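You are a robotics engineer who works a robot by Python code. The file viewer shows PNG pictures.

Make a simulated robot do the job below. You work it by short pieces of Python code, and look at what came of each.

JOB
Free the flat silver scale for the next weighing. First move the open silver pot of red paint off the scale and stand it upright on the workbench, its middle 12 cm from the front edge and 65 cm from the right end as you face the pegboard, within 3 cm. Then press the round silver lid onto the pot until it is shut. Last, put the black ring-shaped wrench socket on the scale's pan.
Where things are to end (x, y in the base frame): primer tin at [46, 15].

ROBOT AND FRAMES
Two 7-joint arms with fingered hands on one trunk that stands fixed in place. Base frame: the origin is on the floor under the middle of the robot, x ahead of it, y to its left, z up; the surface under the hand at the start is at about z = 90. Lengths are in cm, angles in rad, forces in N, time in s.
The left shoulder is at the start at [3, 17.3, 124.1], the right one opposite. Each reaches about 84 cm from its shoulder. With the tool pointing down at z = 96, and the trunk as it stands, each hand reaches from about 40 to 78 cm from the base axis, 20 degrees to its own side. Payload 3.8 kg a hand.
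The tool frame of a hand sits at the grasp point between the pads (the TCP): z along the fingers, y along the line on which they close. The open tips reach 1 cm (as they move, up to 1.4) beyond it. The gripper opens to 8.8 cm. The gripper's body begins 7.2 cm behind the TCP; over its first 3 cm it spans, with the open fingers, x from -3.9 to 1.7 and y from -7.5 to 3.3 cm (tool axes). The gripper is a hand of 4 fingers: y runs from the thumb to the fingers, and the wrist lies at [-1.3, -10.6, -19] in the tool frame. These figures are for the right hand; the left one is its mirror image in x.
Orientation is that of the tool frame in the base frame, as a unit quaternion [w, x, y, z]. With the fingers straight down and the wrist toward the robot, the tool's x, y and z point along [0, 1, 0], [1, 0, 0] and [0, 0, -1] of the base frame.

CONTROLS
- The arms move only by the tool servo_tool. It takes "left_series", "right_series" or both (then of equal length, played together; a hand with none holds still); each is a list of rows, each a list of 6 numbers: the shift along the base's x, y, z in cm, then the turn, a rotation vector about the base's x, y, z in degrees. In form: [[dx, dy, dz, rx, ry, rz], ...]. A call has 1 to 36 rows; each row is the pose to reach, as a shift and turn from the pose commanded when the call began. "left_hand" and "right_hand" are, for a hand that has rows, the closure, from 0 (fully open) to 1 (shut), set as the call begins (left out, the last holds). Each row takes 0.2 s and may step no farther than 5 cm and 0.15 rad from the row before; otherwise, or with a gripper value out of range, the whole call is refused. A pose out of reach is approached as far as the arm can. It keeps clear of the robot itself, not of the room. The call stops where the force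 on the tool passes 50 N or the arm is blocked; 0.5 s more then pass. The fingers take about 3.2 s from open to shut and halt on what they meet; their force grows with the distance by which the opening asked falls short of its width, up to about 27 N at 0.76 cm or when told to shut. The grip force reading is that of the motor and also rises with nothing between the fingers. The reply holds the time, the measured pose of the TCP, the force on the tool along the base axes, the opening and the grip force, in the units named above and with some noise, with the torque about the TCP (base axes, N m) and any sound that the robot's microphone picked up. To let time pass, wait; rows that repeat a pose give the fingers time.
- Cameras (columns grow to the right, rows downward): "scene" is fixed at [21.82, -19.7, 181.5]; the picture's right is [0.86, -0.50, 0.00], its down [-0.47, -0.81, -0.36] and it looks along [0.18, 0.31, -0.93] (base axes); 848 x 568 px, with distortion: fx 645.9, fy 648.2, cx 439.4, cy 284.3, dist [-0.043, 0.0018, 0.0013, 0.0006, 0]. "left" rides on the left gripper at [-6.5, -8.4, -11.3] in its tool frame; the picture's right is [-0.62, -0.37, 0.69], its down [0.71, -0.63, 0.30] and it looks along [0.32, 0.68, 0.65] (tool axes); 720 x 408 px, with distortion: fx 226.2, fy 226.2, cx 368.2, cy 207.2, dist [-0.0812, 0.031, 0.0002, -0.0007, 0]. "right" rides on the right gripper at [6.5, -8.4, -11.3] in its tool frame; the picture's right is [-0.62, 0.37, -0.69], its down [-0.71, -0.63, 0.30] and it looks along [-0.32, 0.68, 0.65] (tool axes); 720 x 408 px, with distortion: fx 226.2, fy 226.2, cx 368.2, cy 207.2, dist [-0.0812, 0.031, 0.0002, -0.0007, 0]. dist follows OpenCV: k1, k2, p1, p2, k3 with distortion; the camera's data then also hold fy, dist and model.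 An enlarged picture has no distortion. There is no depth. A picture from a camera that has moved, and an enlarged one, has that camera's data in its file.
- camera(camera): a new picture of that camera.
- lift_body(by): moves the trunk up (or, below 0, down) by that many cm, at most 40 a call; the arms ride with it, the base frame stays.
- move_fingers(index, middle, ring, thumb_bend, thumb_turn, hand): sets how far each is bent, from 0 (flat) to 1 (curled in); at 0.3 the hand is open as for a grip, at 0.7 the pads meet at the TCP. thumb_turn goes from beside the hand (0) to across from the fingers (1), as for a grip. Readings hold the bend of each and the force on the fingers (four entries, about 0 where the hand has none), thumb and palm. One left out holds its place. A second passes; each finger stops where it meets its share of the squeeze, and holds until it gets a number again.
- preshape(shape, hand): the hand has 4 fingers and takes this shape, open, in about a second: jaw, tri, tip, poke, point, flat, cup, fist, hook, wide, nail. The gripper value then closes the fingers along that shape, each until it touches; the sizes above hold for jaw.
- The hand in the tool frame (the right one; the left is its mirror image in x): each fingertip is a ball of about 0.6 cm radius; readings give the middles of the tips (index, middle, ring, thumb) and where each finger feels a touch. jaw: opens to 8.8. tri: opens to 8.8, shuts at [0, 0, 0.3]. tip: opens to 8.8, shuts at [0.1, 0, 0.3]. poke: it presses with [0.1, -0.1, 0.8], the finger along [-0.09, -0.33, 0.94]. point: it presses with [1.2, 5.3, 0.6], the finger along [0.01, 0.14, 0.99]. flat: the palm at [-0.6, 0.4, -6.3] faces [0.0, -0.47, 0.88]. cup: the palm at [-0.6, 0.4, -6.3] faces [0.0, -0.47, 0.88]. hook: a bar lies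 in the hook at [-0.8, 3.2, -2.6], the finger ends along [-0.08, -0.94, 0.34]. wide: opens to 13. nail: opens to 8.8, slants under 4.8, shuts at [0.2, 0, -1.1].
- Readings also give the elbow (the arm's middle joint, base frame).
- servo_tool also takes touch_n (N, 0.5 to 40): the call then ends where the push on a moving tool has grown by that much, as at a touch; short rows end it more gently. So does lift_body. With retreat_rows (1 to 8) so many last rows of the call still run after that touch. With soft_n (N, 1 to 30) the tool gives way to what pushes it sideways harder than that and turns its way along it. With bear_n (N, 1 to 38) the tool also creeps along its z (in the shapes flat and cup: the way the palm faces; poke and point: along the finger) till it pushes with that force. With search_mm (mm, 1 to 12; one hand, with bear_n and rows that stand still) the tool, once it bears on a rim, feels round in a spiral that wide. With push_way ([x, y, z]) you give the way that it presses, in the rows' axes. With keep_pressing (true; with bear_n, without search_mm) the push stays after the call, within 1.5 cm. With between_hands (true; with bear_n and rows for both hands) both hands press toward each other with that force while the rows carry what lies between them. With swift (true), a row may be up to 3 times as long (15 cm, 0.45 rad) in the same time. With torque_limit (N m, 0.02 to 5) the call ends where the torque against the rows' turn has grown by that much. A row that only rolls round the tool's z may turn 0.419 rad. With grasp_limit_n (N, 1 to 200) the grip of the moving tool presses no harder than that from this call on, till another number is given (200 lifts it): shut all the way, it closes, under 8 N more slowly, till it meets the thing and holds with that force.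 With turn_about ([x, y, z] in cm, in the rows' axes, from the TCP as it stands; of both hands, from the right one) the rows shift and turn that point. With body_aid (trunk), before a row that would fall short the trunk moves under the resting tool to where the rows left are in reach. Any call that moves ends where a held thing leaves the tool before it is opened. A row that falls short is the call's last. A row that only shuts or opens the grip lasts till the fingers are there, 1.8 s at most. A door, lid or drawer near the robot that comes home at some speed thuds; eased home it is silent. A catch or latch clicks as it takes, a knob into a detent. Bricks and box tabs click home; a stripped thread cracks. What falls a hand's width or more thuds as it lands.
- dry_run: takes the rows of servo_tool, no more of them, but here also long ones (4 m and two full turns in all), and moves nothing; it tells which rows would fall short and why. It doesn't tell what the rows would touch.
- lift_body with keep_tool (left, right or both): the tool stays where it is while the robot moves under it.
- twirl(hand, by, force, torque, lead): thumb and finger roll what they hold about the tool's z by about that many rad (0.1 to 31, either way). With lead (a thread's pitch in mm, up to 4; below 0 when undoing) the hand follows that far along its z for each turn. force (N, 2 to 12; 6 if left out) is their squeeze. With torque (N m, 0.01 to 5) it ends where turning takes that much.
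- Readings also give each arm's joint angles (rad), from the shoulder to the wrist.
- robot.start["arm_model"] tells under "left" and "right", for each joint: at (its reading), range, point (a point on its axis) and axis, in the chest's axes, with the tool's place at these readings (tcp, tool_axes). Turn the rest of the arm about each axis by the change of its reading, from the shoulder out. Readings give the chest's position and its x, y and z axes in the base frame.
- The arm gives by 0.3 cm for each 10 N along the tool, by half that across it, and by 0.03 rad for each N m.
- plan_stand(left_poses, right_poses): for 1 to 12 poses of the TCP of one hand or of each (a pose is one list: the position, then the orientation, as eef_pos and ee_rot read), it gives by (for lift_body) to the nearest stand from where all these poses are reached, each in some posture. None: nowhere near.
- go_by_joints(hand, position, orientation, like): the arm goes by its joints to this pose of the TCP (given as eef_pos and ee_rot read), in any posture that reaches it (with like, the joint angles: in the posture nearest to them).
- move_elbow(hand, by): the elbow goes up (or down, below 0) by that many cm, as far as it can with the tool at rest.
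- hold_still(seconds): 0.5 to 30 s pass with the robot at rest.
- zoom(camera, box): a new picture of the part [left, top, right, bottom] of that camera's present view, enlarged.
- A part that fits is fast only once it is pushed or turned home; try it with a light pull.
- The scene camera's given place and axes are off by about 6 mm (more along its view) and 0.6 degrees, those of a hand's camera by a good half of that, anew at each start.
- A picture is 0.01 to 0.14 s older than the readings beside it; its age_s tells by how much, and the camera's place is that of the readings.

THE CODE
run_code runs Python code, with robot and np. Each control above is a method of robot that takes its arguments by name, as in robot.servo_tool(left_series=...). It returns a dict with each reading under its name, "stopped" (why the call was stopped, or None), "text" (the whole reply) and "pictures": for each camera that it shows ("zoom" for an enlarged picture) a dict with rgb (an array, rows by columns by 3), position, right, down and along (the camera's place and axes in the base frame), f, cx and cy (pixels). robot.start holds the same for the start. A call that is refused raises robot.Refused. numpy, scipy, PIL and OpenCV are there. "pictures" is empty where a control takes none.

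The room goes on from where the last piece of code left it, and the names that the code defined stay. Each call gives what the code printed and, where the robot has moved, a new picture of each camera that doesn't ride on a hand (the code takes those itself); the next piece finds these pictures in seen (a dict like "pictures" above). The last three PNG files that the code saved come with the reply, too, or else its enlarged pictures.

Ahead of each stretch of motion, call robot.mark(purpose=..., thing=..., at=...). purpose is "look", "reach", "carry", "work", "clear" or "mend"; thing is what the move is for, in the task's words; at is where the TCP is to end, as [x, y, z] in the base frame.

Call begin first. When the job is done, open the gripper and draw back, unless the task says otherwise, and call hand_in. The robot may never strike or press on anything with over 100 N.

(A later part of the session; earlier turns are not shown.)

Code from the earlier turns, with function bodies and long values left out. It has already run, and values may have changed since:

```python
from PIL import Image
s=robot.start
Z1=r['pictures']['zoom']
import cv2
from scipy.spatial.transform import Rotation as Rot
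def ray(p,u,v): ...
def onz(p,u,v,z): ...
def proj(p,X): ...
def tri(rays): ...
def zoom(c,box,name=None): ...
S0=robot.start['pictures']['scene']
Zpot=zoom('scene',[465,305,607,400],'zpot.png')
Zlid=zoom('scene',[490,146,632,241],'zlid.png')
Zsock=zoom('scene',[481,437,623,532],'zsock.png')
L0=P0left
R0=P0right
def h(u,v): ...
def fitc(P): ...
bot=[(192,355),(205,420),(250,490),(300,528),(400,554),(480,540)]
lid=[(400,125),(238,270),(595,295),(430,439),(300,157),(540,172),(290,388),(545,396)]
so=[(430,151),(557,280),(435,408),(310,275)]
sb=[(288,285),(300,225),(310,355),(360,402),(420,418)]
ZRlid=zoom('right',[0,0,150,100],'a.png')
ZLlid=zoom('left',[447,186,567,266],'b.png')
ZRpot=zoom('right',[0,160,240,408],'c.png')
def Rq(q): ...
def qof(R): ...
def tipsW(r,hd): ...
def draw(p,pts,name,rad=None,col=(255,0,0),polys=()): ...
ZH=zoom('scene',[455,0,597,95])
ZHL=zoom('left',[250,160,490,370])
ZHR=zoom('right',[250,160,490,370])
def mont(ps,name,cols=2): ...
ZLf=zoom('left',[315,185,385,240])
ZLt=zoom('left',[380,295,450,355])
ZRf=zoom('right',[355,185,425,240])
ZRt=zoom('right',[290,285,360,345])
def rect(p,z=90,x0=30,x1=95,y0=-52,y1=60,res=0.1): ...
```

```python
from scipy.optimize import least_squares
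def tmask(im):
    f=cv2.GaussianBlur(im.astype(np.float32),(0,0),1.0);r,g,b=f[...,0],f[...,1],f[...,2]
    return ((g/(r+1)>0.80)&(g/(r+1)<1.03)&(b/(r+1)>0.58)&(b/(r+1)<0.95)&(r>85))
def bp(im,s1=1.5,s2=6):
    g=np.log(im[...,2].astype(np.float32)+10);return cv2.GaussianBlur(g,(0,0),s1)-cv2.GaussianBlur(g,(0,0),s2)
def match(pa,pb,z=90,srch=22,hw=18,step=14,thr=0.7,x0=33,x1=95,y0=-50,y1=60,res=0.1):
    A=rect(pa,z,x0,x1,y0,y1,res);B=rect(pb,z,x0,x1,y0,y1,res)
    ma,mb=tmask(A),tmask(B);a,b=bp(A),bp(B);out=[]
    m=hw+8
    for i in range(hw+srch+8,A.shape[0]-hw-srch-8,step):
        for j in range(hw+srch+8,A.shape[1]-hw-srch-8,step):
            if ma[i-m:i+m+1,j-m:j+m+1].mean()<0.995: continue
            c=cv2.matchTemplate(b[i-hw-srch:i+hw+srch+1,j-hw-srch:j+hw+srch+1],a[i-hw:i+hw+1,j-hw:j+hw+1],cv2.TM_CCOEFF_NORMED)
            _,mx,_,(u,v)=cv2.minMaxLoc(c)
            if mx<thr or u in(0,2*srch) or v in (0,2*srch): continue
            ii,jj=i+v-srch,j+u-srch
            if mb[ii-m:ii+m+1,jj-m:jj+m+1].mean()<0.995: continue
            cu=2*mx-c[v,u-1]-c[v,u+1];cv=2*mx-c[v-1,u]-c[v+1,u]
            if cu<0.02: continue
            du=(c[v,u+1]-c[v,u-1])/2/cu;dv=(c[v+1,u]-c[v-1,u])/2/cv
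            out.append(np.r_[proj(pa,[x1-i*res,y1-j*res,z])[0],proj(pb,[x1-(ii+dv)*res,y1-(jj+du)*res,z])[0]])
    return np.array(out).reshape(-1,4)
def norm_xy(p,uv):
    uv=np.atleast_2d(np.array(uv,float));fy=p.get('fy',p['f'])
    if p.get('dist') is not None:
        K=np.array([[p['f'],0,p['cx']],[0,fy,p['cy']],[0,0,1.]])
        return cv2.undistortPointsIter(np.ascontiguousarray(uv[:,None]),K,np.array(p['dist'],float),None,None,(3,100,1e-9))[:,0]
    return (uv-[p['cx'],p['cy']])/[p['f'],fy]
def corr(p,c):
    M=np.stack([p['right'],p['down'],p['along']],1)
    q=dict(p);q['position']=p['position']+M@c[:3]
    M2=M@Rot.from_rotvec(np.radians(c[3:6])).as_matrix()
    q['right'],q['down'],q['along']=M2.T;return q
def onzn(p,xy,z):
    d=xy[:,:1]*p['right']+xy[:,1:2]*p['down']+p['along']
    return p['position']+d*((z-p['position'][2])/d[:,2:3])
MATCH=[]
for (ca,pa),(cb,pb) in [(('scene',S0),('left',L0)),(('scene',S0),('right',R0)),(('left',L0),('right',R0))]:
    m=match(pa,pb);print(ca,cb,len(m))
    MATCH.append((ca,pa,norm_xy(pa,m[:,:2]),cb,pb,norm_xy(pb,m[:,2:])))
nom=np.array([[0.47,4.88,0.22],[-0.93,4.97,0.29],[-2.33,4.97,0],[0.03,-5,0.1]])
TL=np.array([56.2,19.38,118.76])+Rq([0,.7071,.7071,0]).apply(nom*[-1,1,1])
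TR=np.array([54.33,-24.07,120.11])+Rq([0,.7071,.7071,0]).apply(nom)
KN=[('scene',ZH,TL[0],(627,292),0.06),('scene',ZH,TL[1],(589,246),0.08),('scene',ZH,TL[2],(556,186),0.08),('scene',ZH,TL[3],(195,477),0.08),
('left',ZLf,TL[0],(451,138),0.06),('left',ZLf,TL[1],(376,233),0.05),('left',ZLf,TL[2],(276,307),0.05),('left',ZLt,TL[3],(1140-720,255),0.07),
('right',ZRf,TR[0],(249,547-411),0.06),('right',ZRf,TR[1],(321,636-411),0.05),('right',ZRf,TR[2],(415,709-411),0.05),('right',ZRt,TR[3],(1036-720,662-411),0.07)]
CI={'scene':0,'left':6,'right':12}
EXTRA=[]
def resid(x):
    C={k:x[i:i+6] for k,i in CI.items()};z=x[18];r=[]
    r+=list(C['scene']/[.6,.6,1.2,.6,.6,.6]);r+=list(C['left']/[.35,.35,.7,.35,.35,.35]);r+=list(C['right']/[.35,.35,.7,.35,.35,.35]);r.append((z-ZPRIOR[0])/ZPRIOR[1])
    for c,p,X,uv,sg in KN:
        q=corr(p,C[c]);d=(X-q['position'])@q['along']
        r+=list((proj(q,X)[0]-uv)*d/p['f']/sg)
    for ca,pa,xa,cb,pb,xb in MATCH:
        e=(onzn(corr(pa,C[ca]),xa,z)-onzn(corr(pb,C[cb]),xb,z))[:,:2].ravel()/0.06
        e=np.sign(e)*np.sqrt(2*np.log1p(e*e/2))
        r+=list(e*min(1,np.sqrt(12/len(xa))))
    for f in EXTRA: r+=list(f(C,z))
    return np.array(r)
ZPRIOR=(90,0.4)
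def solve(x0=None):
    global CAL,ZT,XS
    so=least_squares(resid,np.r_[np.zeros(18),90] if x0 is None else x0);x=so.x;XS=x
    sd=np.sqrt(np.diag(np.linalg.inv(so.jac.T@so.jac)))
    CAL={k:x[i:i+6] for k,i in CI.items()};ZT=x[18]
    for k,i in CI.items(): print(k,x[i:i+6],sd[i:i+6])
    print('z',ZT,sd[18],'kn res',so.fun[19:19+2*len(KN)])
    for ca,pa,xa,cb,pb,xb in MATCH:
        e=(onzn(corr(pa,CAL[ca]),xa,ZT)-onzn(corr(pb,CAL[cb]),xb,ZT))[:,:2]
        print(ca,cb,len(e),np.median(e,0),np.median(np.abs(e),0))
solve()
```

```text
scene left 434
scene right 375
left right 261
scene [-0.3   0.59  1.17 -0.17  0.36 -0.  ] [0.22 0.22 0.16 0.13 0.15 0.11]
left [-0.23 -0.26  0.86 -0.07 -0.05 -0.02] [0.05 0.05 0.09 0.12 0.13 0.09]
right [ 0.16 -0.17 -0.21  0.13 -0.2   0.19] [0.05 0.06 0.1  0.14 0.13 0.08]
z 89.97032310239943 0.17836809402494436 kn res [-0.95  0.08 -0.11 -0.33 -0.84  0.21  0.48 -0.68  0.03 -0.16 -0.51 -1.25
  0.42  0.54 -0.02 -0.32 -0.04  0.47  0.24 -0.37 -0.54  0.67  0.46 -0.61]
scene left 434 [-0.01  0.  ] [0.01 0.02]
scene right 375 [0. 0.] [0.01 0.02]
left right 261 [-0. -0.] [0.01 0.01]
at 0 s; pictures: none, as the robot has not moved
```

```python
from scipy.ndimage import map_coordinates, gaussian_filter1d
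def CS(p): return corr(p,CAL['scene'])
def CL(p): return corr(p,CAL['left'])
def CR(p): return corr(p,CAL['right'])
def circ(c,r,n=72,a0=0,a1=360):
    a=np.radians(np.linspace(a0,a1,n,endpoint=False));return np.c_[c[0]+r*np.cos(a),c[1]+r*np.sin(a),np.full(n,c[2])]
def fit3(obs,x0):
    def f(x):
        return np.concatenate([np.linalg.norm(onzn(p,norm_xy(p,uv),x[2])[:,:2]-x[:2],axis=1)-x[3] for p,uv in obs])
    so=least_squares(f,x0,loss='soft_l1',f_scale=0.03);return so.x,np.std(so.fun)
rimR=[(2,87),(60,93),(110,112),(137,150),(125,200),(80,241),(2,277)]
rim=[(420,76),(222,270),(646,290),(450,485),(300,113),(575,135),(586,425),(290,426)]
x,e=fit3([(CS(Zpot),rim),(CR(ZRpot),rimR)],[43,-8,98,4.7]);print('rim',x,e);POT=x
botR=[(159,178),(153,201),(125,232),(80,259),(152,152)]
xb,e=fit3([(CS(Zpot),bot),(CR(ZRpot),botR)],[43,-8,92,4.7]);print('bot',xb,e)
lidR=[(90,90),(250,115),(400,200),(451,285),(420,335),(320,351),(150,313),(30,248)]
lidL=[(355,59),(184,203),(521,203),(350,345)]
xl,e=fit3([(CS(Zlid),lid[:4]),(CR(ZRlid),lidR),(CL(ZLlid),lidL)],[62,12,90.5,4.7]);print('lid',xl,e);LID=xl
print('scale H',tri([ray(CS(Zpot),598,143),ray(CR(ZRpot),154,96)]))
print('scale r',tri([ray(CS(Zpot),686,278),ray(CR(ZRpot),203,128)]))
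soR=[(200,362),(232,395),(150,378),(115,404),(222,370)]
xs_,e=fit3([(CS(Zsock),so),(CR(ZRpot),soR)],[37,-23,92.5,2.7]);print('sock',xs_,e)
print('sock bottom',fitc([onz(CS(Zsock),*q,90) for q in sb]))
for z in (92,92.5,93,93.5): print('sock',z,fitc([onz(CS(Zsock),*q,z) for q in so]))
for q in [(183,200),(468,37),(617,265),(318,442)]: print(onz(CS(Z1),*q,91.7))
print('T',onz(CS(Z1),325,381,91.7),'disp',onz(CS(Z1),268,249,91.7),onz(CS(Z1),284,351,91.7))
print('edge',onz(CS(S0),229,0,90),onz(CS(Zsock),118,125,90),onz(CS(Zsock),342,522,90), 'right end',onz(CR(R0),*h(645,810),90))
draw(CS(Zpot),[],'a.png',polys=[circ(POT,POT[3]),circ([POT[0],POT[1],xb[2]],POT[3])])
draw(CR(ZRlid),[],'b.png',polys=[circ(LID,LID[3]),circ([LID[0],LID[1],ZT],LID[3])])
```

```text
rim [43.53 -7.95 99.48  4.58] 0.04532798724187339
bot [43.63 -7.91 91.92  4.62] 0.03457767388076841
lid [63.14 13.05 90.52  4.7 ] 0.05887101357716867
scale H (array([50.78, -6.14, 91.92]), [0.10298761576747817, 0.10298761576748135])
scale r (array([50.74, -9.82, 92.08]), [0.054961080393367195, 0.05496108039337093])
sock [ 37.67 -22.68  91.66   2.84] 0.11124309767139497
sock bottom (array([ 37.49, -22.84]), np.float64(2.8163568984790732), np.float64(0.0019664684900731915))
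sock 92 (array([ 37.64, -22.86]), np.float64(2.7286957564844614), np.float64(0.0043625224567859925))
sock 92.5 (array([ 37.54, -22.85]), np.float64(2.713226856637875), np.float64(0.004337791439115229))
sock 93 (array([ 37.45, -22.83]), np.float64(2.697757956790984), np.float64(0.004313060421448105))
sock 93.5 (array([ 37.36, -22.81]), np.float64(2.6822890569437834), np.float64(0.004288329403781896))
[31.41  0.34 91.7 ]
[52.59  0.46 91.7 ]
[ 52.21 -16.43  91.7 ]
[ 31.03 -16.14  91.7 ]
T [ 33.22 -13.38  91.7 ] disp [34.37 -4.91 91.7 ] [ 32.03 -10.66  91.7 ]
edge [33.68 76.08 90.  ] [ 33.62 -16.49  90.  ] [ 33.36 -26.22  90.  ] right end [ 47.14 -49.81  90.  ]
at 0 s; pictures: a.png, b.png
```

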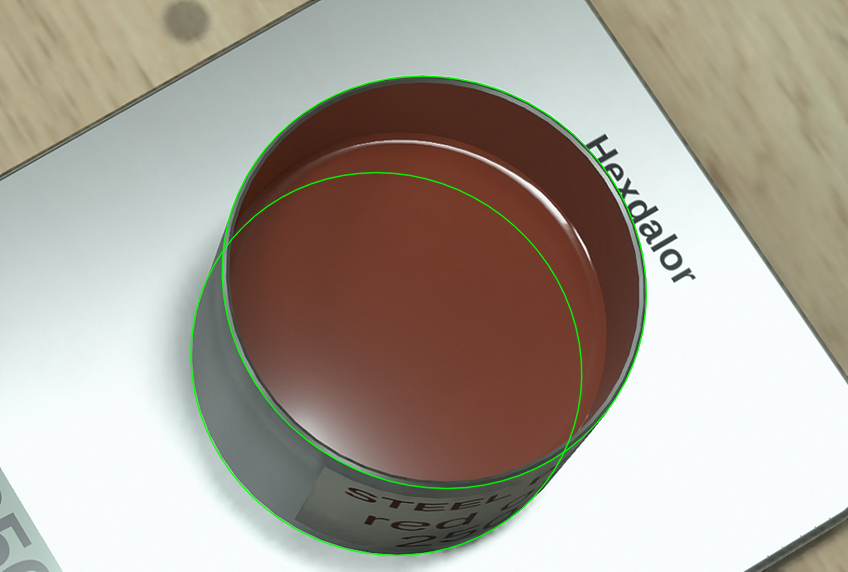

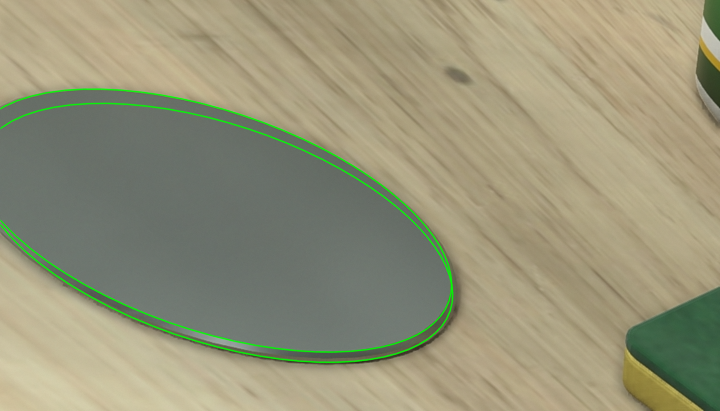

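```python
RD=Rq([0,2**-.5,2**-.5,0]);P_L0=np.array([56.2,19.38,118.76])
def totool(X,P=P_L0,R=RD): return R.inv().apply(np.array(X)-P)
for n,a,b in [('PIP',(628,228),(289,40)),('DIP',(637,277),(414,77))]:
    X,e=tri([ray(CS(ZH),*a),ray(CL(ZLf),*b)]);print(n,totool(X),e)
def onx(p,u,v,x):
    o,d=ray(p,u,v);o=totool(o);d=RD.inv().apply(d);return o+d*(x-o[0])/d[0]
for x in(-0.7,-0.9):print('thumb IP',onx(CL(ZLt),327,130,x))
def Ryaw(d): return Rot.from_euler('z',d,degrees=True)*RD
CMD={'left':(np.array(s['left_eef_pos']),RD),'right':(np.array(s['right_eef_pos']),RD)}
def row(hd,P,R): 
    P0,R0_=CMD[hd];return [float(a) for a in np.r_[np.array(P)-P0,np.degrees((R*R0_.inv()).as_rotvec())]]
for yaw in (0,-20,-35):
    rows=[row('left',[43.5,-8.4,106],Ryaw(yaw)),row('left',[43.5,-8.4,97.8],Ryaw(yaw)),row('left',[46,14.5,100],Ryaw(yaw)),row('left',[46,14.5,95.5],Ryaw(yaw)),row('left',[46,14.5,104],Ryaw(yaw)),row('left',[63,12.6,100],Ryaw(yaw)),row('left',[63,12.6,90.5],Ryaw(yaw))]
    print(yaw,robot.dry_run(left_series=rows)['text'])
for yaw in (0,20,45,-20):
    rows=[row('right',[37.5,-22.6,100],Ryaw(yaw)),row('right',[37.5,-22.6,91.5],Ryaw(yaw)),row('right',[37.5,-22.6,97],Ryaw(yaw)),row('right',[43.5,-8,93.5],Ryaw(yaw))]
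    print(yaw,robot.dry_run(right_series=rows)['text'])
```

```text
PIP [-1.2   3.78 -2.93] [0.002341725820180644, 0.002341725820196136]
DIP [-1.05  4.53 -0.98] [0.012945219126647553, 0.012945219126619471]
thumb IP [-0.7  -4.4  -1.43]
thumb IP [-0.9  -4.52 -1.76]
0 every row is in reach
left fingertips at the last pose, as now bent (base frame): [[67.9, 12.1, 90.3], [68.0, 13.5, 90.2], [68.0, 14.9, 90.5], [58.0, 12.6, 90.4]]
-20 every row is in reach
left fingertips at the last pose, as now bent (base frame): [[67.4, 10.5, 90.3], [68.0, 11.8, 90.2], [68.5, 13.1, 90.5], [58.3, 14.3, 90.4]]
-35 every row is in reach
left fingertips at the last pose, as now bent (base frame): [[66.7, 9.4, 90.3], [67.6, 10.5, 90.2], [68.4, 11.7, 90.5], [58.9, 15.5, 90.4]]
0 every row is in reach
right fingertips at the last pose, as now bent (base frame): [[48.3, -7.6, 93.4], [48.4, -9.0, 93.3], [48.4, -10.4, 93.6], [38.4, -8.1, 93.5]]
20 every row is in reach
right fingertips at the last pose, as now bent (base frame): [[47.9, -5.9, 93.4], [48.5, -7.2, 93.3], [48.9, -8.5, 93.6], [38.7, -9.8, 93.5]]
45 every row is in reach
right fingertips at the last pose, as now bent (base frame): [[46.6, -4.2, 93.4], [47.6, -5.2, 93.3], [48.6, -6.1, 93.6], [39.9, -11.6, 93.5]]
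-20 every row is in reach
right fingertips at the last pose, as now bent (base frame): [[48.2, -9.3, 93.4], [47.8, -10.6, 93.3], [47.4, -11.9, 93.6], [38.7, -6.4, 93.5]]
at 0 s; pictures: scene
```

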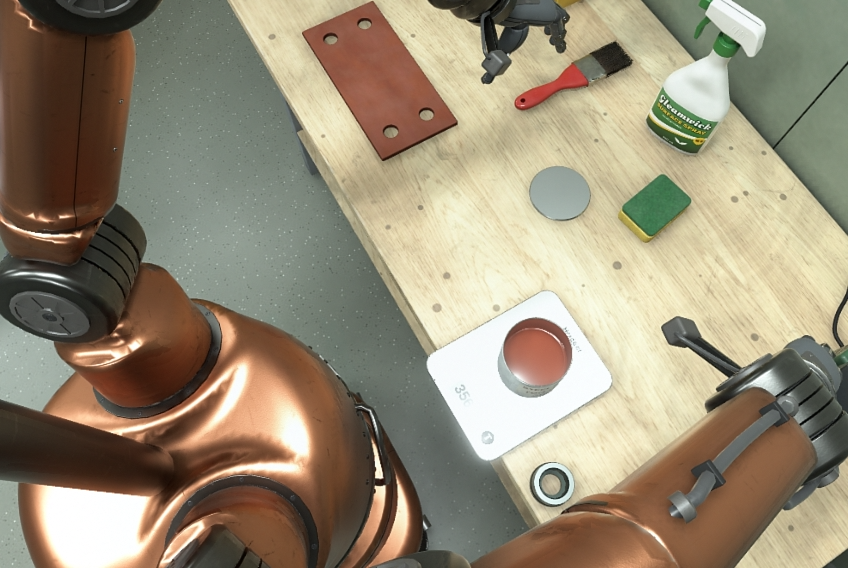

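```python
from math import comb
from scipy.spatial.transform import Slerp
def show(r,hd):
    print('t',r['time_s'],'stopped',r['stopped'])
    for k in ('eef_pos','ee_rot','ft_force','moment','width','grasp_force','bend','finger forces','fingertips','elbow'): print(' ',k,r.get(hd+'_'+k))
    for k in r:
        if k not in s and k not in('pictures',): print(' *',k,r[k])
def bez(ctrl,n,ease=True):
    ctrl=np.array(ctrl,float);m=len(ctrl)-1;t=np.linspace(0,1,400)[:,None]
    C=sum(comb(m,i)*t**i*(1-t)**(m-i)*ctrl[i] for i in range(m+1))
    L=np.r_[0,np.cumsum(np.linalg.norm(np.diff(C,axis=0),axis=1))]
    u=np.arange(1,n+1)/n
    if ease: u=(1-np.cos(np.pi*u))/2
    if L[-1]<1e-6: return np.repeat(C[:1],n,0),u
    return np.stack([np.interp(u*L[-1],L,C[:,k]) for k in range(3)],1),u
LAST={}
def plan(hd,ctrl,R,n,ease=True):
    P0,R0_=CMD[hd];R=R0_ if R is None else R
    pts,u=bez([P0]+list(ctrl),n,ease);sl=Slerp([0,1],Rot.concatenate([R0_,R]))
    return [row(hd,p,sl(min(1,a))) for p,a in zip(pts,u)],pts[-1],R
def go(hd,ctrl,R=None,n=10,hand=None,ease=True,quiet=False,**kw):
    rows,P,R=plan(hd,ctrl,R,n,ease)
    a={hd+'_series':rows}
    if hand is not None:a[hd+'_hand']=hand
    r=robot.servo_tool(**a,**kw)
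    CMD[hd]=(np.array(r[hd+'_eef_pos']) if (r['stopped'] or 'bear_n' in kw) else P,R)
    LAST[hd]=r
    if not quiet: show(r,hd)
    return r
def cam(c,name=None):
    r=robot.camera(camera=c);p=r['pictures'][c]
    if name: Image.fromarray(p['rgb']).resize((p['rgb'].shape[1]*2,p['rgb'].shape[0]*2),Image.LANCZOS).save(name)
    return p
RL=Ryaw(-20)
G=np.array([43.55,-7.95,99.0])-RL.apply([0.45,0,0]);print(G)
robot.mark(purpose='reach',thing='open silver pot of red paint',at=[float(a) for a in G])
r=robot.preshape(shape='wide',hand='left');show(r,'left')
r=go('left',[[G[0]+1,G[1]+2,114],[G[0],G[1],103]],RL,n=14,hand=0.1)
print(r['text'])
L1=cam('left','a.png')
```

```text
[43.4  -8.37 99.  ]
t 0.9 stopped None
  eef_pos [56.18, 19.36, 118.79]
  ee_rot [0.0, 0.707, 0.707, 0.0]
  ft_force [-0.3, 0.4, 0.1]
  moment [0.02, 0.02, -0.01]
  width 12.63
  grasp_force 0.1
  bend [0.14, 0.17, 0.13, 0.0, 1.0]
  finger forces [0.1, 0.0, 0.0, 0.1, 0.0, 0.0]
  fingertips [[-0.5, 6.98, -1.09], [0.99, 6.93, -1.0], [2.28, 7.0, -1.25], [-0.03, -7.05, -1.17]]
  elbow [19.32, 20.3, 151.99]
t 4.1 stopped None
  eef_pos [43.46, -8.39, 102.84]
  ee_rot [0.002, 0.818, 0.575, 0.002]
  ft_force [0.3, 0.2, -0.1]
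  moment [0.0, 0.03, 0.03]
  width 11.94
  grasp_force 0.0
  bend [0.19, 0.2, 0.18, 0.0, 1.0]
  finger forces [0.0, 0.0, 0.1, 0.1, 0.1, 0.0]
  fingertips [[-0.51, 6.4, -0.7], [0.93, 6.44, -0.64], [2.34, 6.46, -0.87], [0.04, -6.36, -0.69]]
  elbow [18.5, 0.72, 147.24]
 * left joints allow a turn about the tool's z of [3.84, -0.524]
time_s: 4.1
left_eef_pos: [43.46, -8.39, 102.84]
left_ee_rot: [0.002, 0.818, 0.575, 0.002]
left_ft_force: [0.3, 0.2, -0.1]
left_moment: [0.0, 0.03, 0.03]
left_width: 11.94
left_grasp_force: 0.0
left_shape: wide
left_bend: [0.19, 0.2, 0.18, 0.0, 1.0]
left_finger forces: [0.0, 0.0, 0.1, 0.1, 0.1, 0.0]
left_fingertips: [[-0.51, 6.4, -0.7], [0.93, 6.44, -0.64], [2.34, 6.46, -0.87], [0.04, -6.36, -0.69]]
left_joint angles: [-1.058, 0.96, -0.599, 2.091, -0.005, -0.218, 0.333]
left_elbow: [18.5, 0.72, 147.24]
right_eef_pos: [54.3, -24.06, 120.13]
right_ee_rot: [0.001, 0.707, 0.707, 0.0]
right_ft_force: [-0.2, -0.3, -0.4]
right_moment: [0.02, 0.01, 0.0]
right_width: 8.76
right_grasp_force: 0.1
right_shape: jaw
right_bend: [0.3, 0.3, 0.3, 0.3, 0.97]
right_finger forces: [0.0, 0.1, 0.0, 0.0, 0.0, 0.1]
right_fingertips: [[0.46, 4.9, 0.22], [-0.92, 4.95, 0.32], [-2.35, 4.9, -0.01], [0.08, -5.02, 0.11]]
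right_joint angles: [-0.3, 0.347, -0.443, 1.801, -0.258, 0.351, 0.028]
right_elbow: [16.96, -25.04, 152.48]
left joints allow a turn about the tool's z of: [3.84, -0.524]
trunk travel left (down, up): [-24.8, 34.2]
chest position: [-0.05, 0.01, 124.09]
chest axes: [[1.0, 0.0, -0.0002], [0.0, 1.0, 0.0001], [0.0002, -0.0001, 1.0]]
at 4 s; pictures: scene, a.png
```

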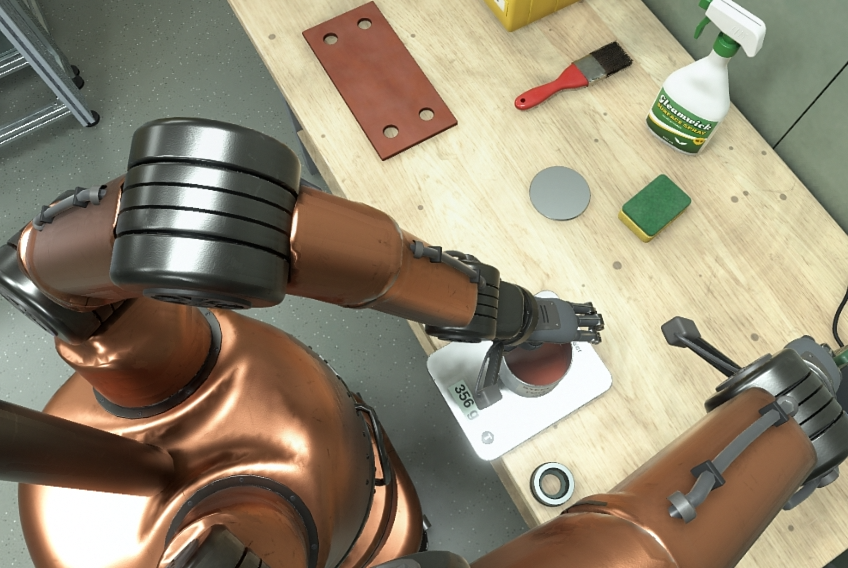

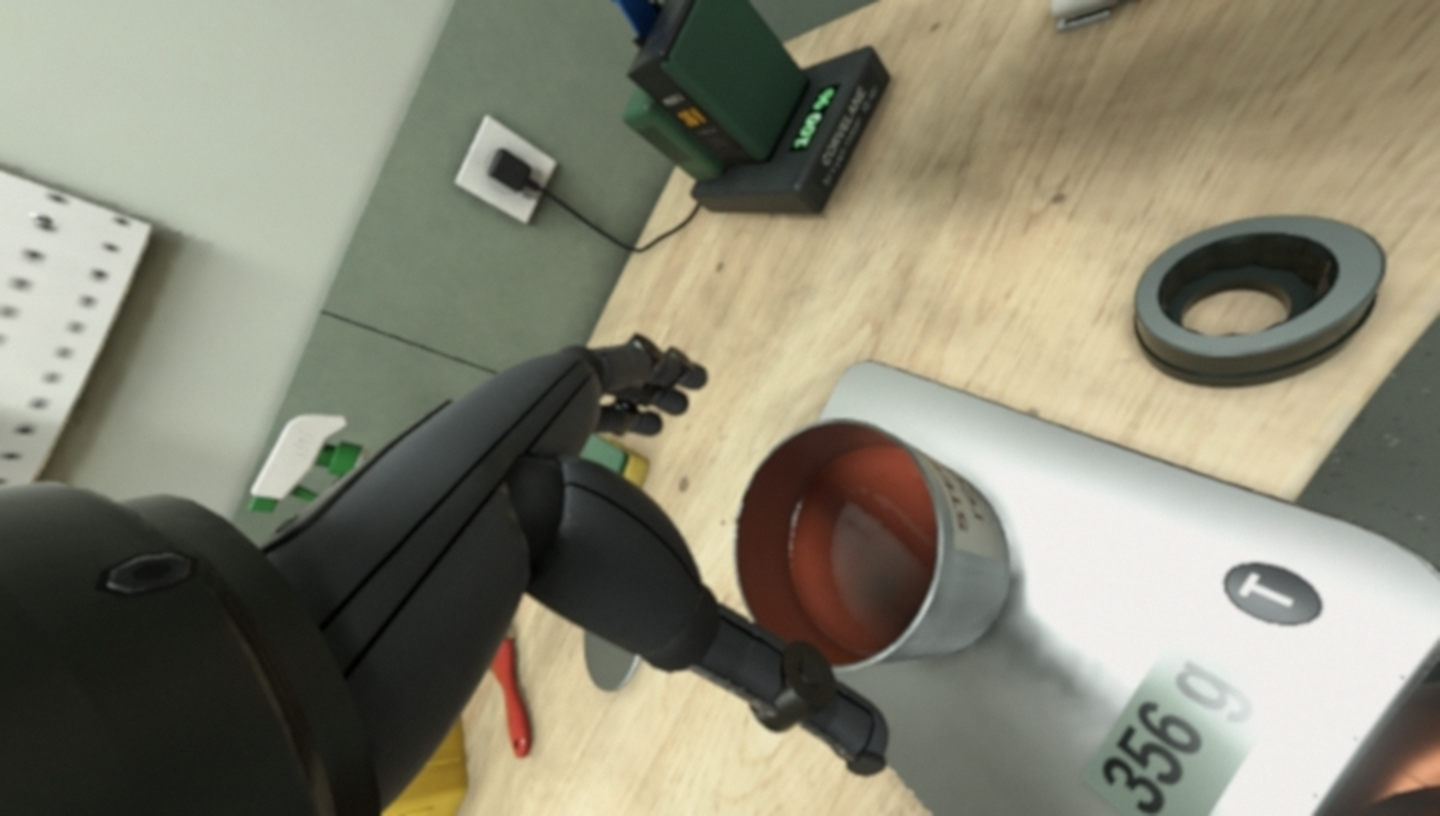

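```python
def addmatch(ca,pa,cb,pb,**k):
    m=match(corr(pa,CAL[ca]),corr(pb,CAL[cb]),z=ZT,srch=8,**k);print(ca,cb,len(m))
    if len(m)>5: MATCH.append((ca,pa,norm_xy(pa,m[:,:2]),cb,pb,norm_xy(pb,m[:,2:])))
addmatch('scene',S0,'left',L1);addmatch('right',R0,'left',L1)
solve(XS)
ZL1=zoom('left',[350,195,530,345])
draw(CL(ZL1),[],'a.png',polys=[circ(POT,POT[3]),circ([POT[0],POT[1],91.95],POT[3])])
ZL1s=zoom('left',[555,95,705,205]);
draw(CL(ZL1s),[],'b.png',polys=[circ([37.5,-22.85,92.7],2.72),circ([37.5,-22.85,90],2.8)])
ZL1l=zoom('left',[280,310,340,350],'c.png')
```

```text
scene left 140
right left 301
scene [-0.33  0.66  0.96 -0.2   0.39 -0.13] [0.14 0.15 0.07 0.09 0.09 0.05]
left [-0.2  -0.26  0.9  -0.13 -0.11 -0.16] [0.03 0.03 0.06 0.06 0.05 0.04]
right [ 0.13 -0.13 -0.15  0.22 -0.04  0.09] [0.04 0.04 0.07 0.08 0.1  0.04]
z 89.7816798455818 0.053675229742517885 kn res [-0.96  0.23 -0.06 -0.21 -0.73  0.34  0.66 -0.95 -0.1  -0.64 -0.73 -1.84
  0.11 -0.07 -0.29 -0.19 -0.41  0.33 -0.22 -0.43 -0.98  0.7  -0.04 -0.39]
scene left 434 [-0. -0.] [0.01 0.02]
scene right 375 [0. 0.] [0.01 0.02]
left right 261 [0. 0.] [0.01 0.02]
scene left 140 [0. 0.] [0.01 0.02]
right left 301 [-0.    0.02] [0.01 0.03]
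at 4 s; pictures: a.png, b.png, c.png
```

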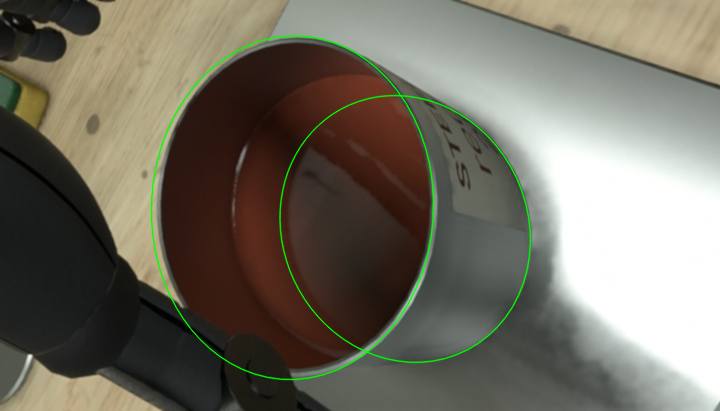

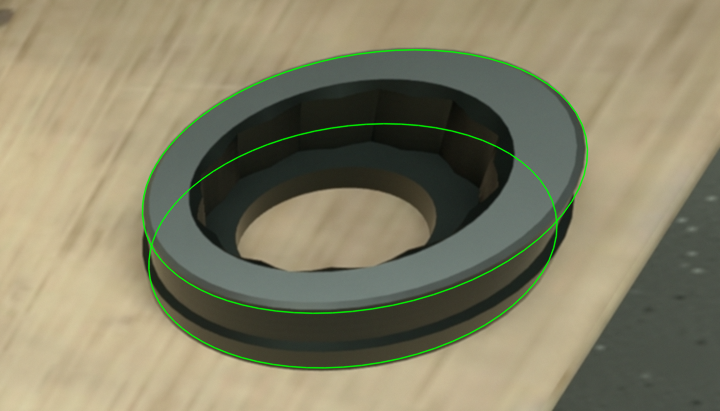

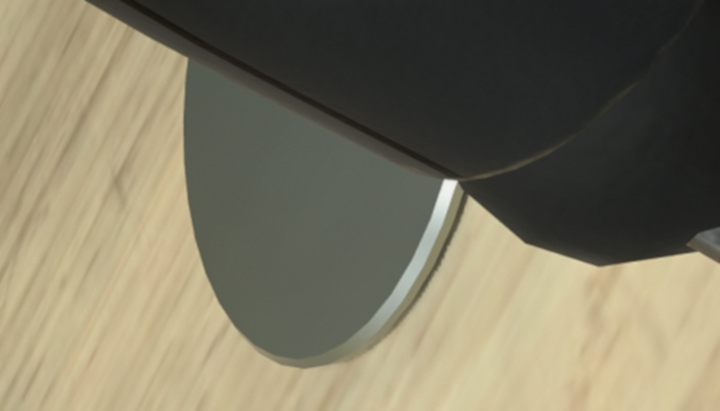

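```python
rimL=[(298,37),(156,212),(437,210),(200,82),(381,72),(406,314),(172,295)]
x,e=fit3([(CS(Zpot),rim),(CR(ZRpot),rimR),(CL(ZL1),rimL)],POT);print('rim',x,e);POT=x
botL=[(531,240),(520,295),(470,350),(420,362),(512,170)]
xb,e=fit3([(CS(Zpot),bot),(CR(ZRpot),botR),(CL(ZL1),botL)],[43,-8,92,4.7]);print('bot',xb,e)
lidL1=[(187,65),(184,140),(195,240),(220,312),(260,349),(300,358),(365,325),(410,265),(440,190)]
xl,e=fit3([(CS(Zlid),lid[:4]),(CR(ZRlid),lidR),(CL(ZLlid),lidL),(CL(ZL1l),lidL1)],[62,12,90.5,4.7]);print('lid',xl,e);LID=xl
print('side bottom',[np.linalg.norm(onz(CL(ZL1l),463,195,z)[:2]-LID[:2]) for z in (89.8,90,90.2,90.4)])
print('paint',[np.linalg.norm(onz(CL(ZL1),232,200,z)[:2]-POT[:2]) for z in (95,95.5,96,96.5)])
r=robot.camera(camera='left');print(r['text'])
```

```text
rim [43.6  -8.   99.23  4.6 ] 0.050988502202000095
bot [43.69 -7.95 91.82  4.69] 0.05245466925495772
lid [63.28 13.16 90.17  4.75] 0.06147787444077405
side bottom [np.float64(4.8864453015330875), np.float64(5.134773273298), np.float64(5.386798846030493), np.float64(5.642026533359704)]
paint [np.float64(4.69184044718712), np.float64(4.296727899070467), np.float64(3.9021305179352663), np.float64(3.5082221427547604)]
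taken
at 4 s; pictures: none, as the robot has not moved
```

```python
P=CMD['left'][0].copy();P[2]=98.8
r=go('left',[P],n=5,hand=0.17,quiet=True);print(r['left_eef_pos'],r['left_width'],r['left_ft_force'],r['left_finger forces'])
r=robot.servo_tool(left_series=[[0]*6],left_hand=1.0,grasp_limit_n=18);show(r,'left');print(r['text'][:200])
L2=cam('left','a.png')
ZL2=zoom('left',[300,170,500,360]);draw(CL(ZL2),tipsW(r,'left'),'b.png',0.6,polys=[circ(POT,POT[3])])
```

```text
[43.3, -8.37, 98.72] 10.88 [-0.5, 0.4, 0.0] [0.0, 0.0, 0.0, 0.0, 0.0, 0.1]
t 7.3 stopped None
  eef_pos [43.38, -8.51, 98.86]
  ee_rot [0.002, 0.819, 0.574, 0.002]
  ft_force [1.2, -1.4, 2.6]
  moment [0.01, 0.11, 0.0]
  width 8.58
  grasp_force 18.1
  bend [0.31, 0.33, 0.35, 0.3, 0.97]
  finger forces [11.5, 6.5, 2.3, 0.0, 19.4, 0.0]
  fingertips [[-0.54, 4.72, 0.34], [0.97, 4.68, 0.33], [2.29, 4.48, 0.04], [-0.06, -5.09, 0.05]]
  elbow [20.23, -0.74, 144.36]
 * left_mean force [0.44, -0.23, 1.03]
 * left_touch [[-0.46, 4.3, -0.31], [0.89, 4.31, 0.39], [2.09, 4.11, -0.01], [-0.05, -4.48, -0.42]]
 * right_mean force [0.02, 0.06, 0.17]
 * left joints allow a turn about the tool's z of [0.873, -0.524]
time_s: 7.3
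left_eef_pos: [43.38, -8.51, 98.86]
left_ee_rot: [0.002, 0.819, 0.574, 0.002]
left_ft_force: [1.2, -1.4, 2.6]
left_mean force: [0.44, -0.23, 1.03]
left_moment: [0.01, 0.11, 0.0]
left_width
at 7 s; pictures: scene, a.png, b.png
```

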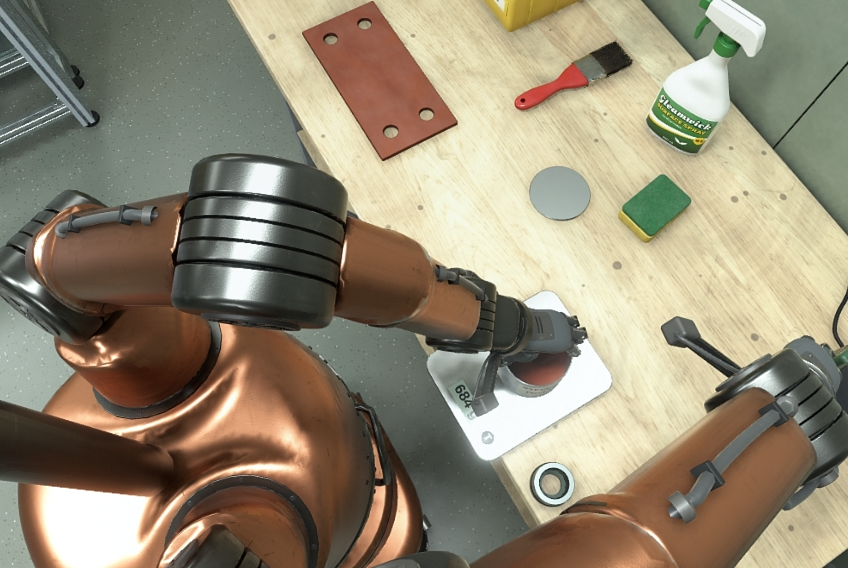

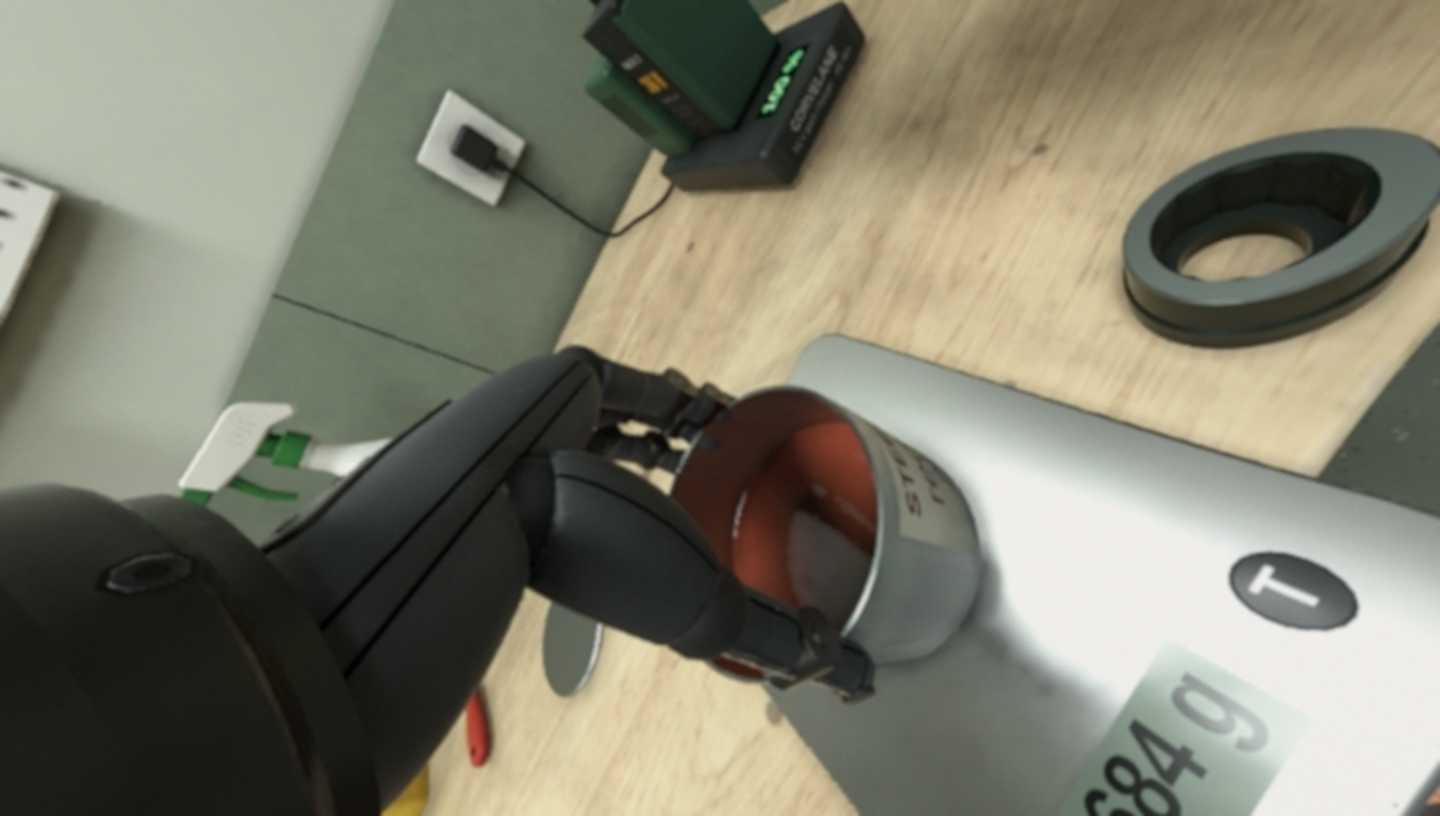

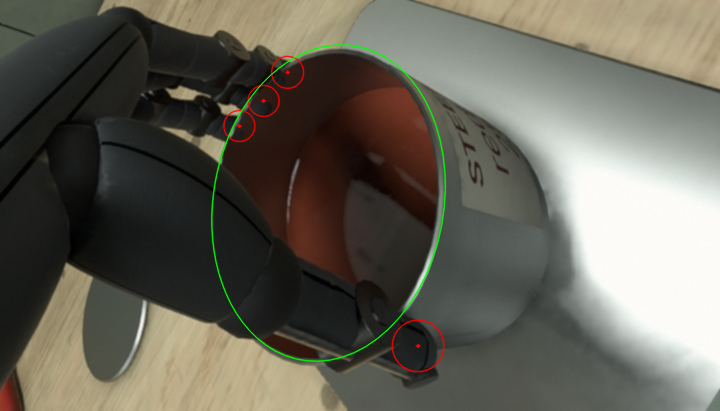

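```python
ZL2l=zoom('left',[255,295,325,355])
TG=np.array([45.9,15.05,96.8])-RL.apply([0.5,-0.1,0])
robot.mark(purpose='carry',thing='open silver pot of red paint',at=[float(a) for a in TG])
P=CMD['left'][0]+[0,0,1.5]
r=go('left',[P],n=4)
L3=cam('left','a.png')
ZL3=zoom('left',[300,170,500,360]);draw(CL(ZL3),tipsW(r,'left'),'b.png',0.6,polys=[circ(POT[:3]+[0,0,1.4],POT[3])])
ZL3l=zoom('left',[255,295,325,355]);mont([ZL2l,ZL3l],'c.png')
```

```text
t 8.6 stopped stopped in row 4 (left hand): the held thing left the tool; the commanded pose is now the measured one
  eef_pos [43.41, -8.34, 100.31]
  ee_rot [0.0, 0.818, 0.575, 0.002]
  ft_force [-0.2, -0.1, 0.4]
  moment [-0.03, 0.02, -0.01]
  width 2.43
  grasp_force 13.7
  bend [0.69, 0.62, 0.38, 0.8, 1.0]
  finger forces [0.0, 0.0, 0.1, 0.0, 0.1, 0.1]
  fingertips [[-0.44, 1.16, 0.14], [0.87, 1.73, 0.05], [2.41, 4.04, 0.1], [-0.13, -0.28, -0.21]]
  elbow [20.09, -0.23, 145.22]
 * left joints allow a turn about the tool's z of [3.84, -0.524]
 * stopped in row 4 (left hand) the held thing left the tool; the commanded pose is now the measured one
at 9 s; pictures: scene, a.png, b.png, c.png
```

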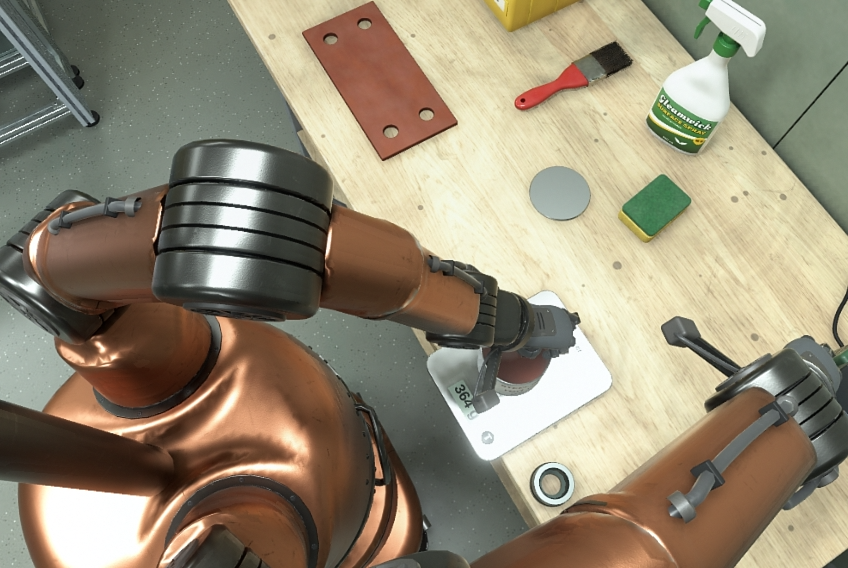

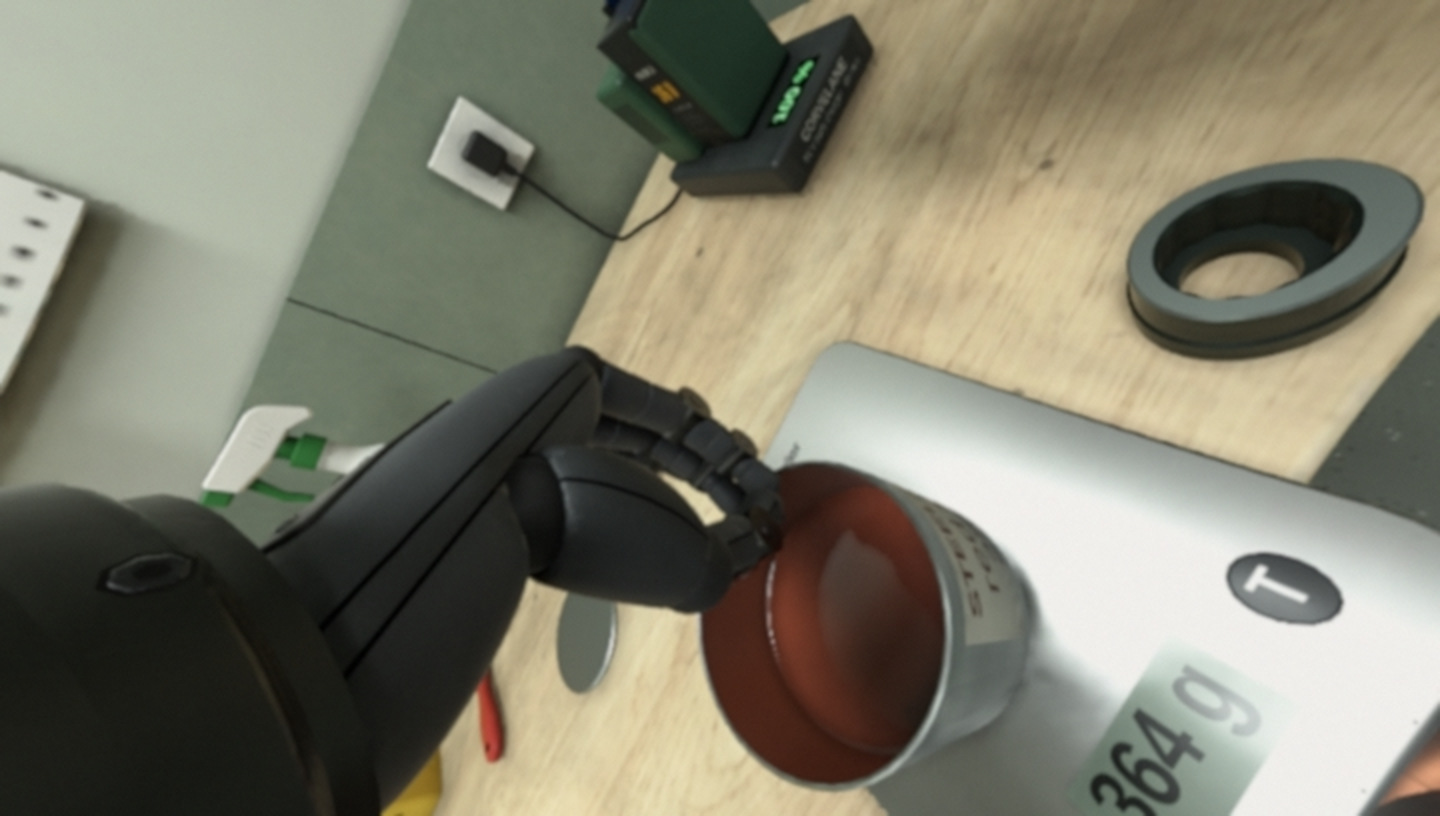

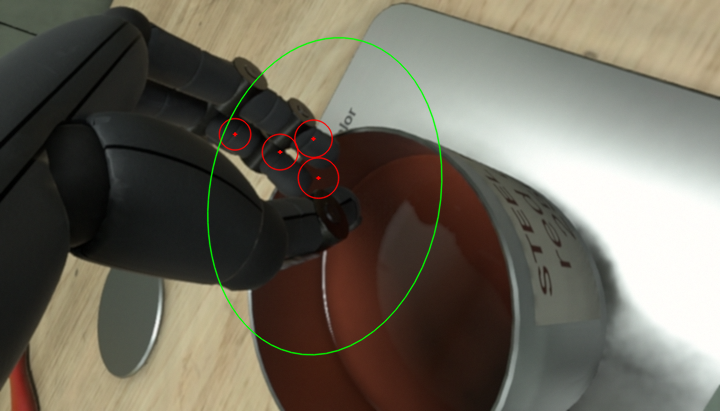

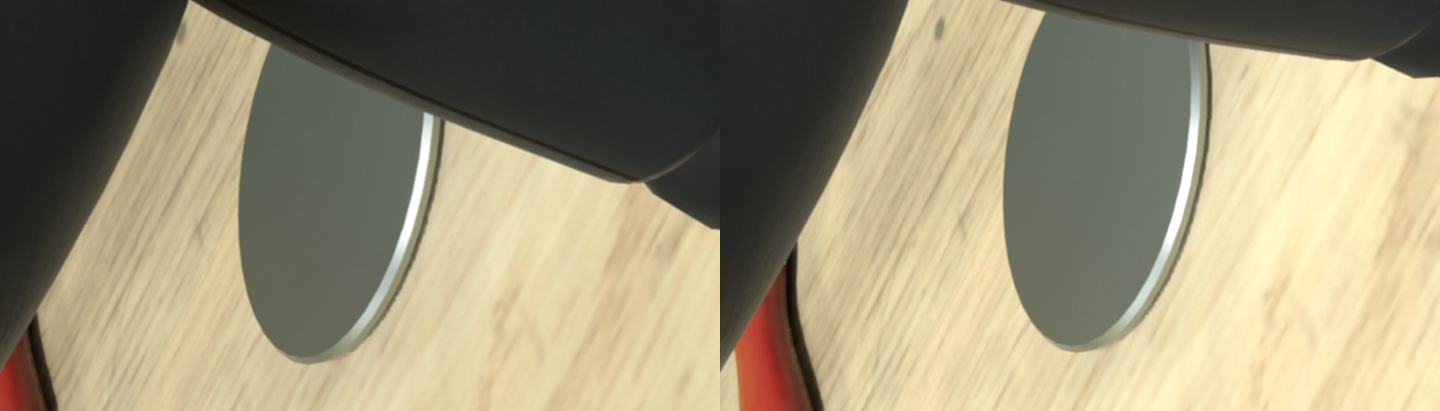

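```python
ZL4=zoom('left',[335,215,535,405]);
ZS4=zoom('scene',[420,280,620,470],'b.png')
def edgefit(p,c,r,a0=0,a1=360,n=60,w=0.5,mode='outer',frac=0.35):
    im=cv2.GaussianBlur(p['rgb'].astype(np.float32),(0,0),0.8);out=[]
    for a in np.radians(np.linspace(a0,a1,n,endpoint=False)):
        rr=np.linspace(r-w,r+w,161);P=np.c_[c[0]+rr*np.cos(a),c[1]+rr*np.sin(a),np.full(len(rr),c[2])]
        uv=proj(p,P)
        if uv.min()<2 or uv[:,0].max()>im.shape[1]-3 or uv[:,1].max()>im.shape[0]-3: continue
        v=np.stack([map_coordinates(im[...,k],[uv[:,1],uv[:,0]],order=1) for k in range(3)],1)
        px=np.linalg.norm(uv[-1]-uv[0])/160
        g=np.linalg.norm(gaussian_filter1d(v,max(1,0.6/px),axis=0,order=1),axis=1)
        pk=[i for i in range(1,160) if g[i]>=g[i-1] and g[i]>g[i+1] and g[i]>frac*g.max()]
        if not pk: continue
        i={'outer':pk[-1],'inner':pk[0],'max':int(np.argmax(g))}[mode];out.append(uv[i])
    return np.array(out)
pts=[h(*q) for q in [(820,462),(700,625),(830,788),(948,635),(740,741),(912,742),(900,505)]]
c,rr,e=fitc([onz(CL(L3),*q,99.25) for q in pts]);print(c,rr,e)
POT2=np.r_[c,99.25,4.59]
draw(CL(ZL4),[],'a.png',polys=[circ(POT2,4.59),circ([c[0],c[1],91.8],4.59)])
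r=LAST['left'];print(r['text'])
```

```text
[41.2  -6.31] 4.459847779703402 0.03569815842108304
time_s: 8.6
left_eef_pos: [43.41, -8.34, 100.31]
left_ee_rot: [0.0, 0.818, 0.575, 0.002]
left_ft_force: [-0.2, -0.1, 0.4]
left_moment: [-0.03, 0.02, -0.01]
left_width: 2.43
left_grasp_force: 13.7
left_shape: wide
left_bend: [0.69, 0.62, 0.38, 0.8, 1.0]
left_finger forces: [0.0, 0.0, 0.1, 0.0, 0.1, 0.1]
left_fingertips: [[-0.44, 1.16, 0.14], [0.87, 1.73, 0.05], [2.41, 4.04, 0.1], [-0.13, -0.28, -0.21]]
left_joint angles: [-1.021, 1.026, -0.571, 2.079, 0.005, -0.276, 0.337]
left_elbow: [20.09, -0.23, 145.22]
right_eef_pos: [54.3, -24.07, 120.13]
right_ee_rot: [0.001, 0.707, 0.707, 0.0]
right_ft_force: [-0.1, 0.4, 0.5]
right_moment: [0.01, 0.01, 0.0]
right_width: 8.76
right_grasp_force: 0.1
right_shape: jaw
right_bend: [0.3, 0.3, 0.3, 0.3, 0.97]
right_finger forces: [0.0, 0.0, 0.0, 0.0, 0.0, 0.1]
right_fingertips: [[0.46, 4.9, 0.22], [-0.92, 4.95, 0.32], [-2.35, 4.9, -0.01], [0.08, -5.02, 0.11]]
right_joint angles: [-0.3, 0.347, -0.443, 1.801, -0.258, 0.351, 0.028]
right_elbow: [16.96, -25.04, 152.48]
left joints allow a turn about the tool's z of: [3.84, -0.524]
trunk travel left (down, up): [-24.8, 34.2]
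chest position: [-0.06, 0.0, 124.09]
chest axes: [[1.0, 0.0, -0.0001], [0.0, 1.0, 0.0002], [0.0001, -0.0002, 1.0]]
stopped in row 4 (left hand): the held thing left the tool; the commanded pose is now the measured one
at 9 s; pictures: b.png, a.png
```

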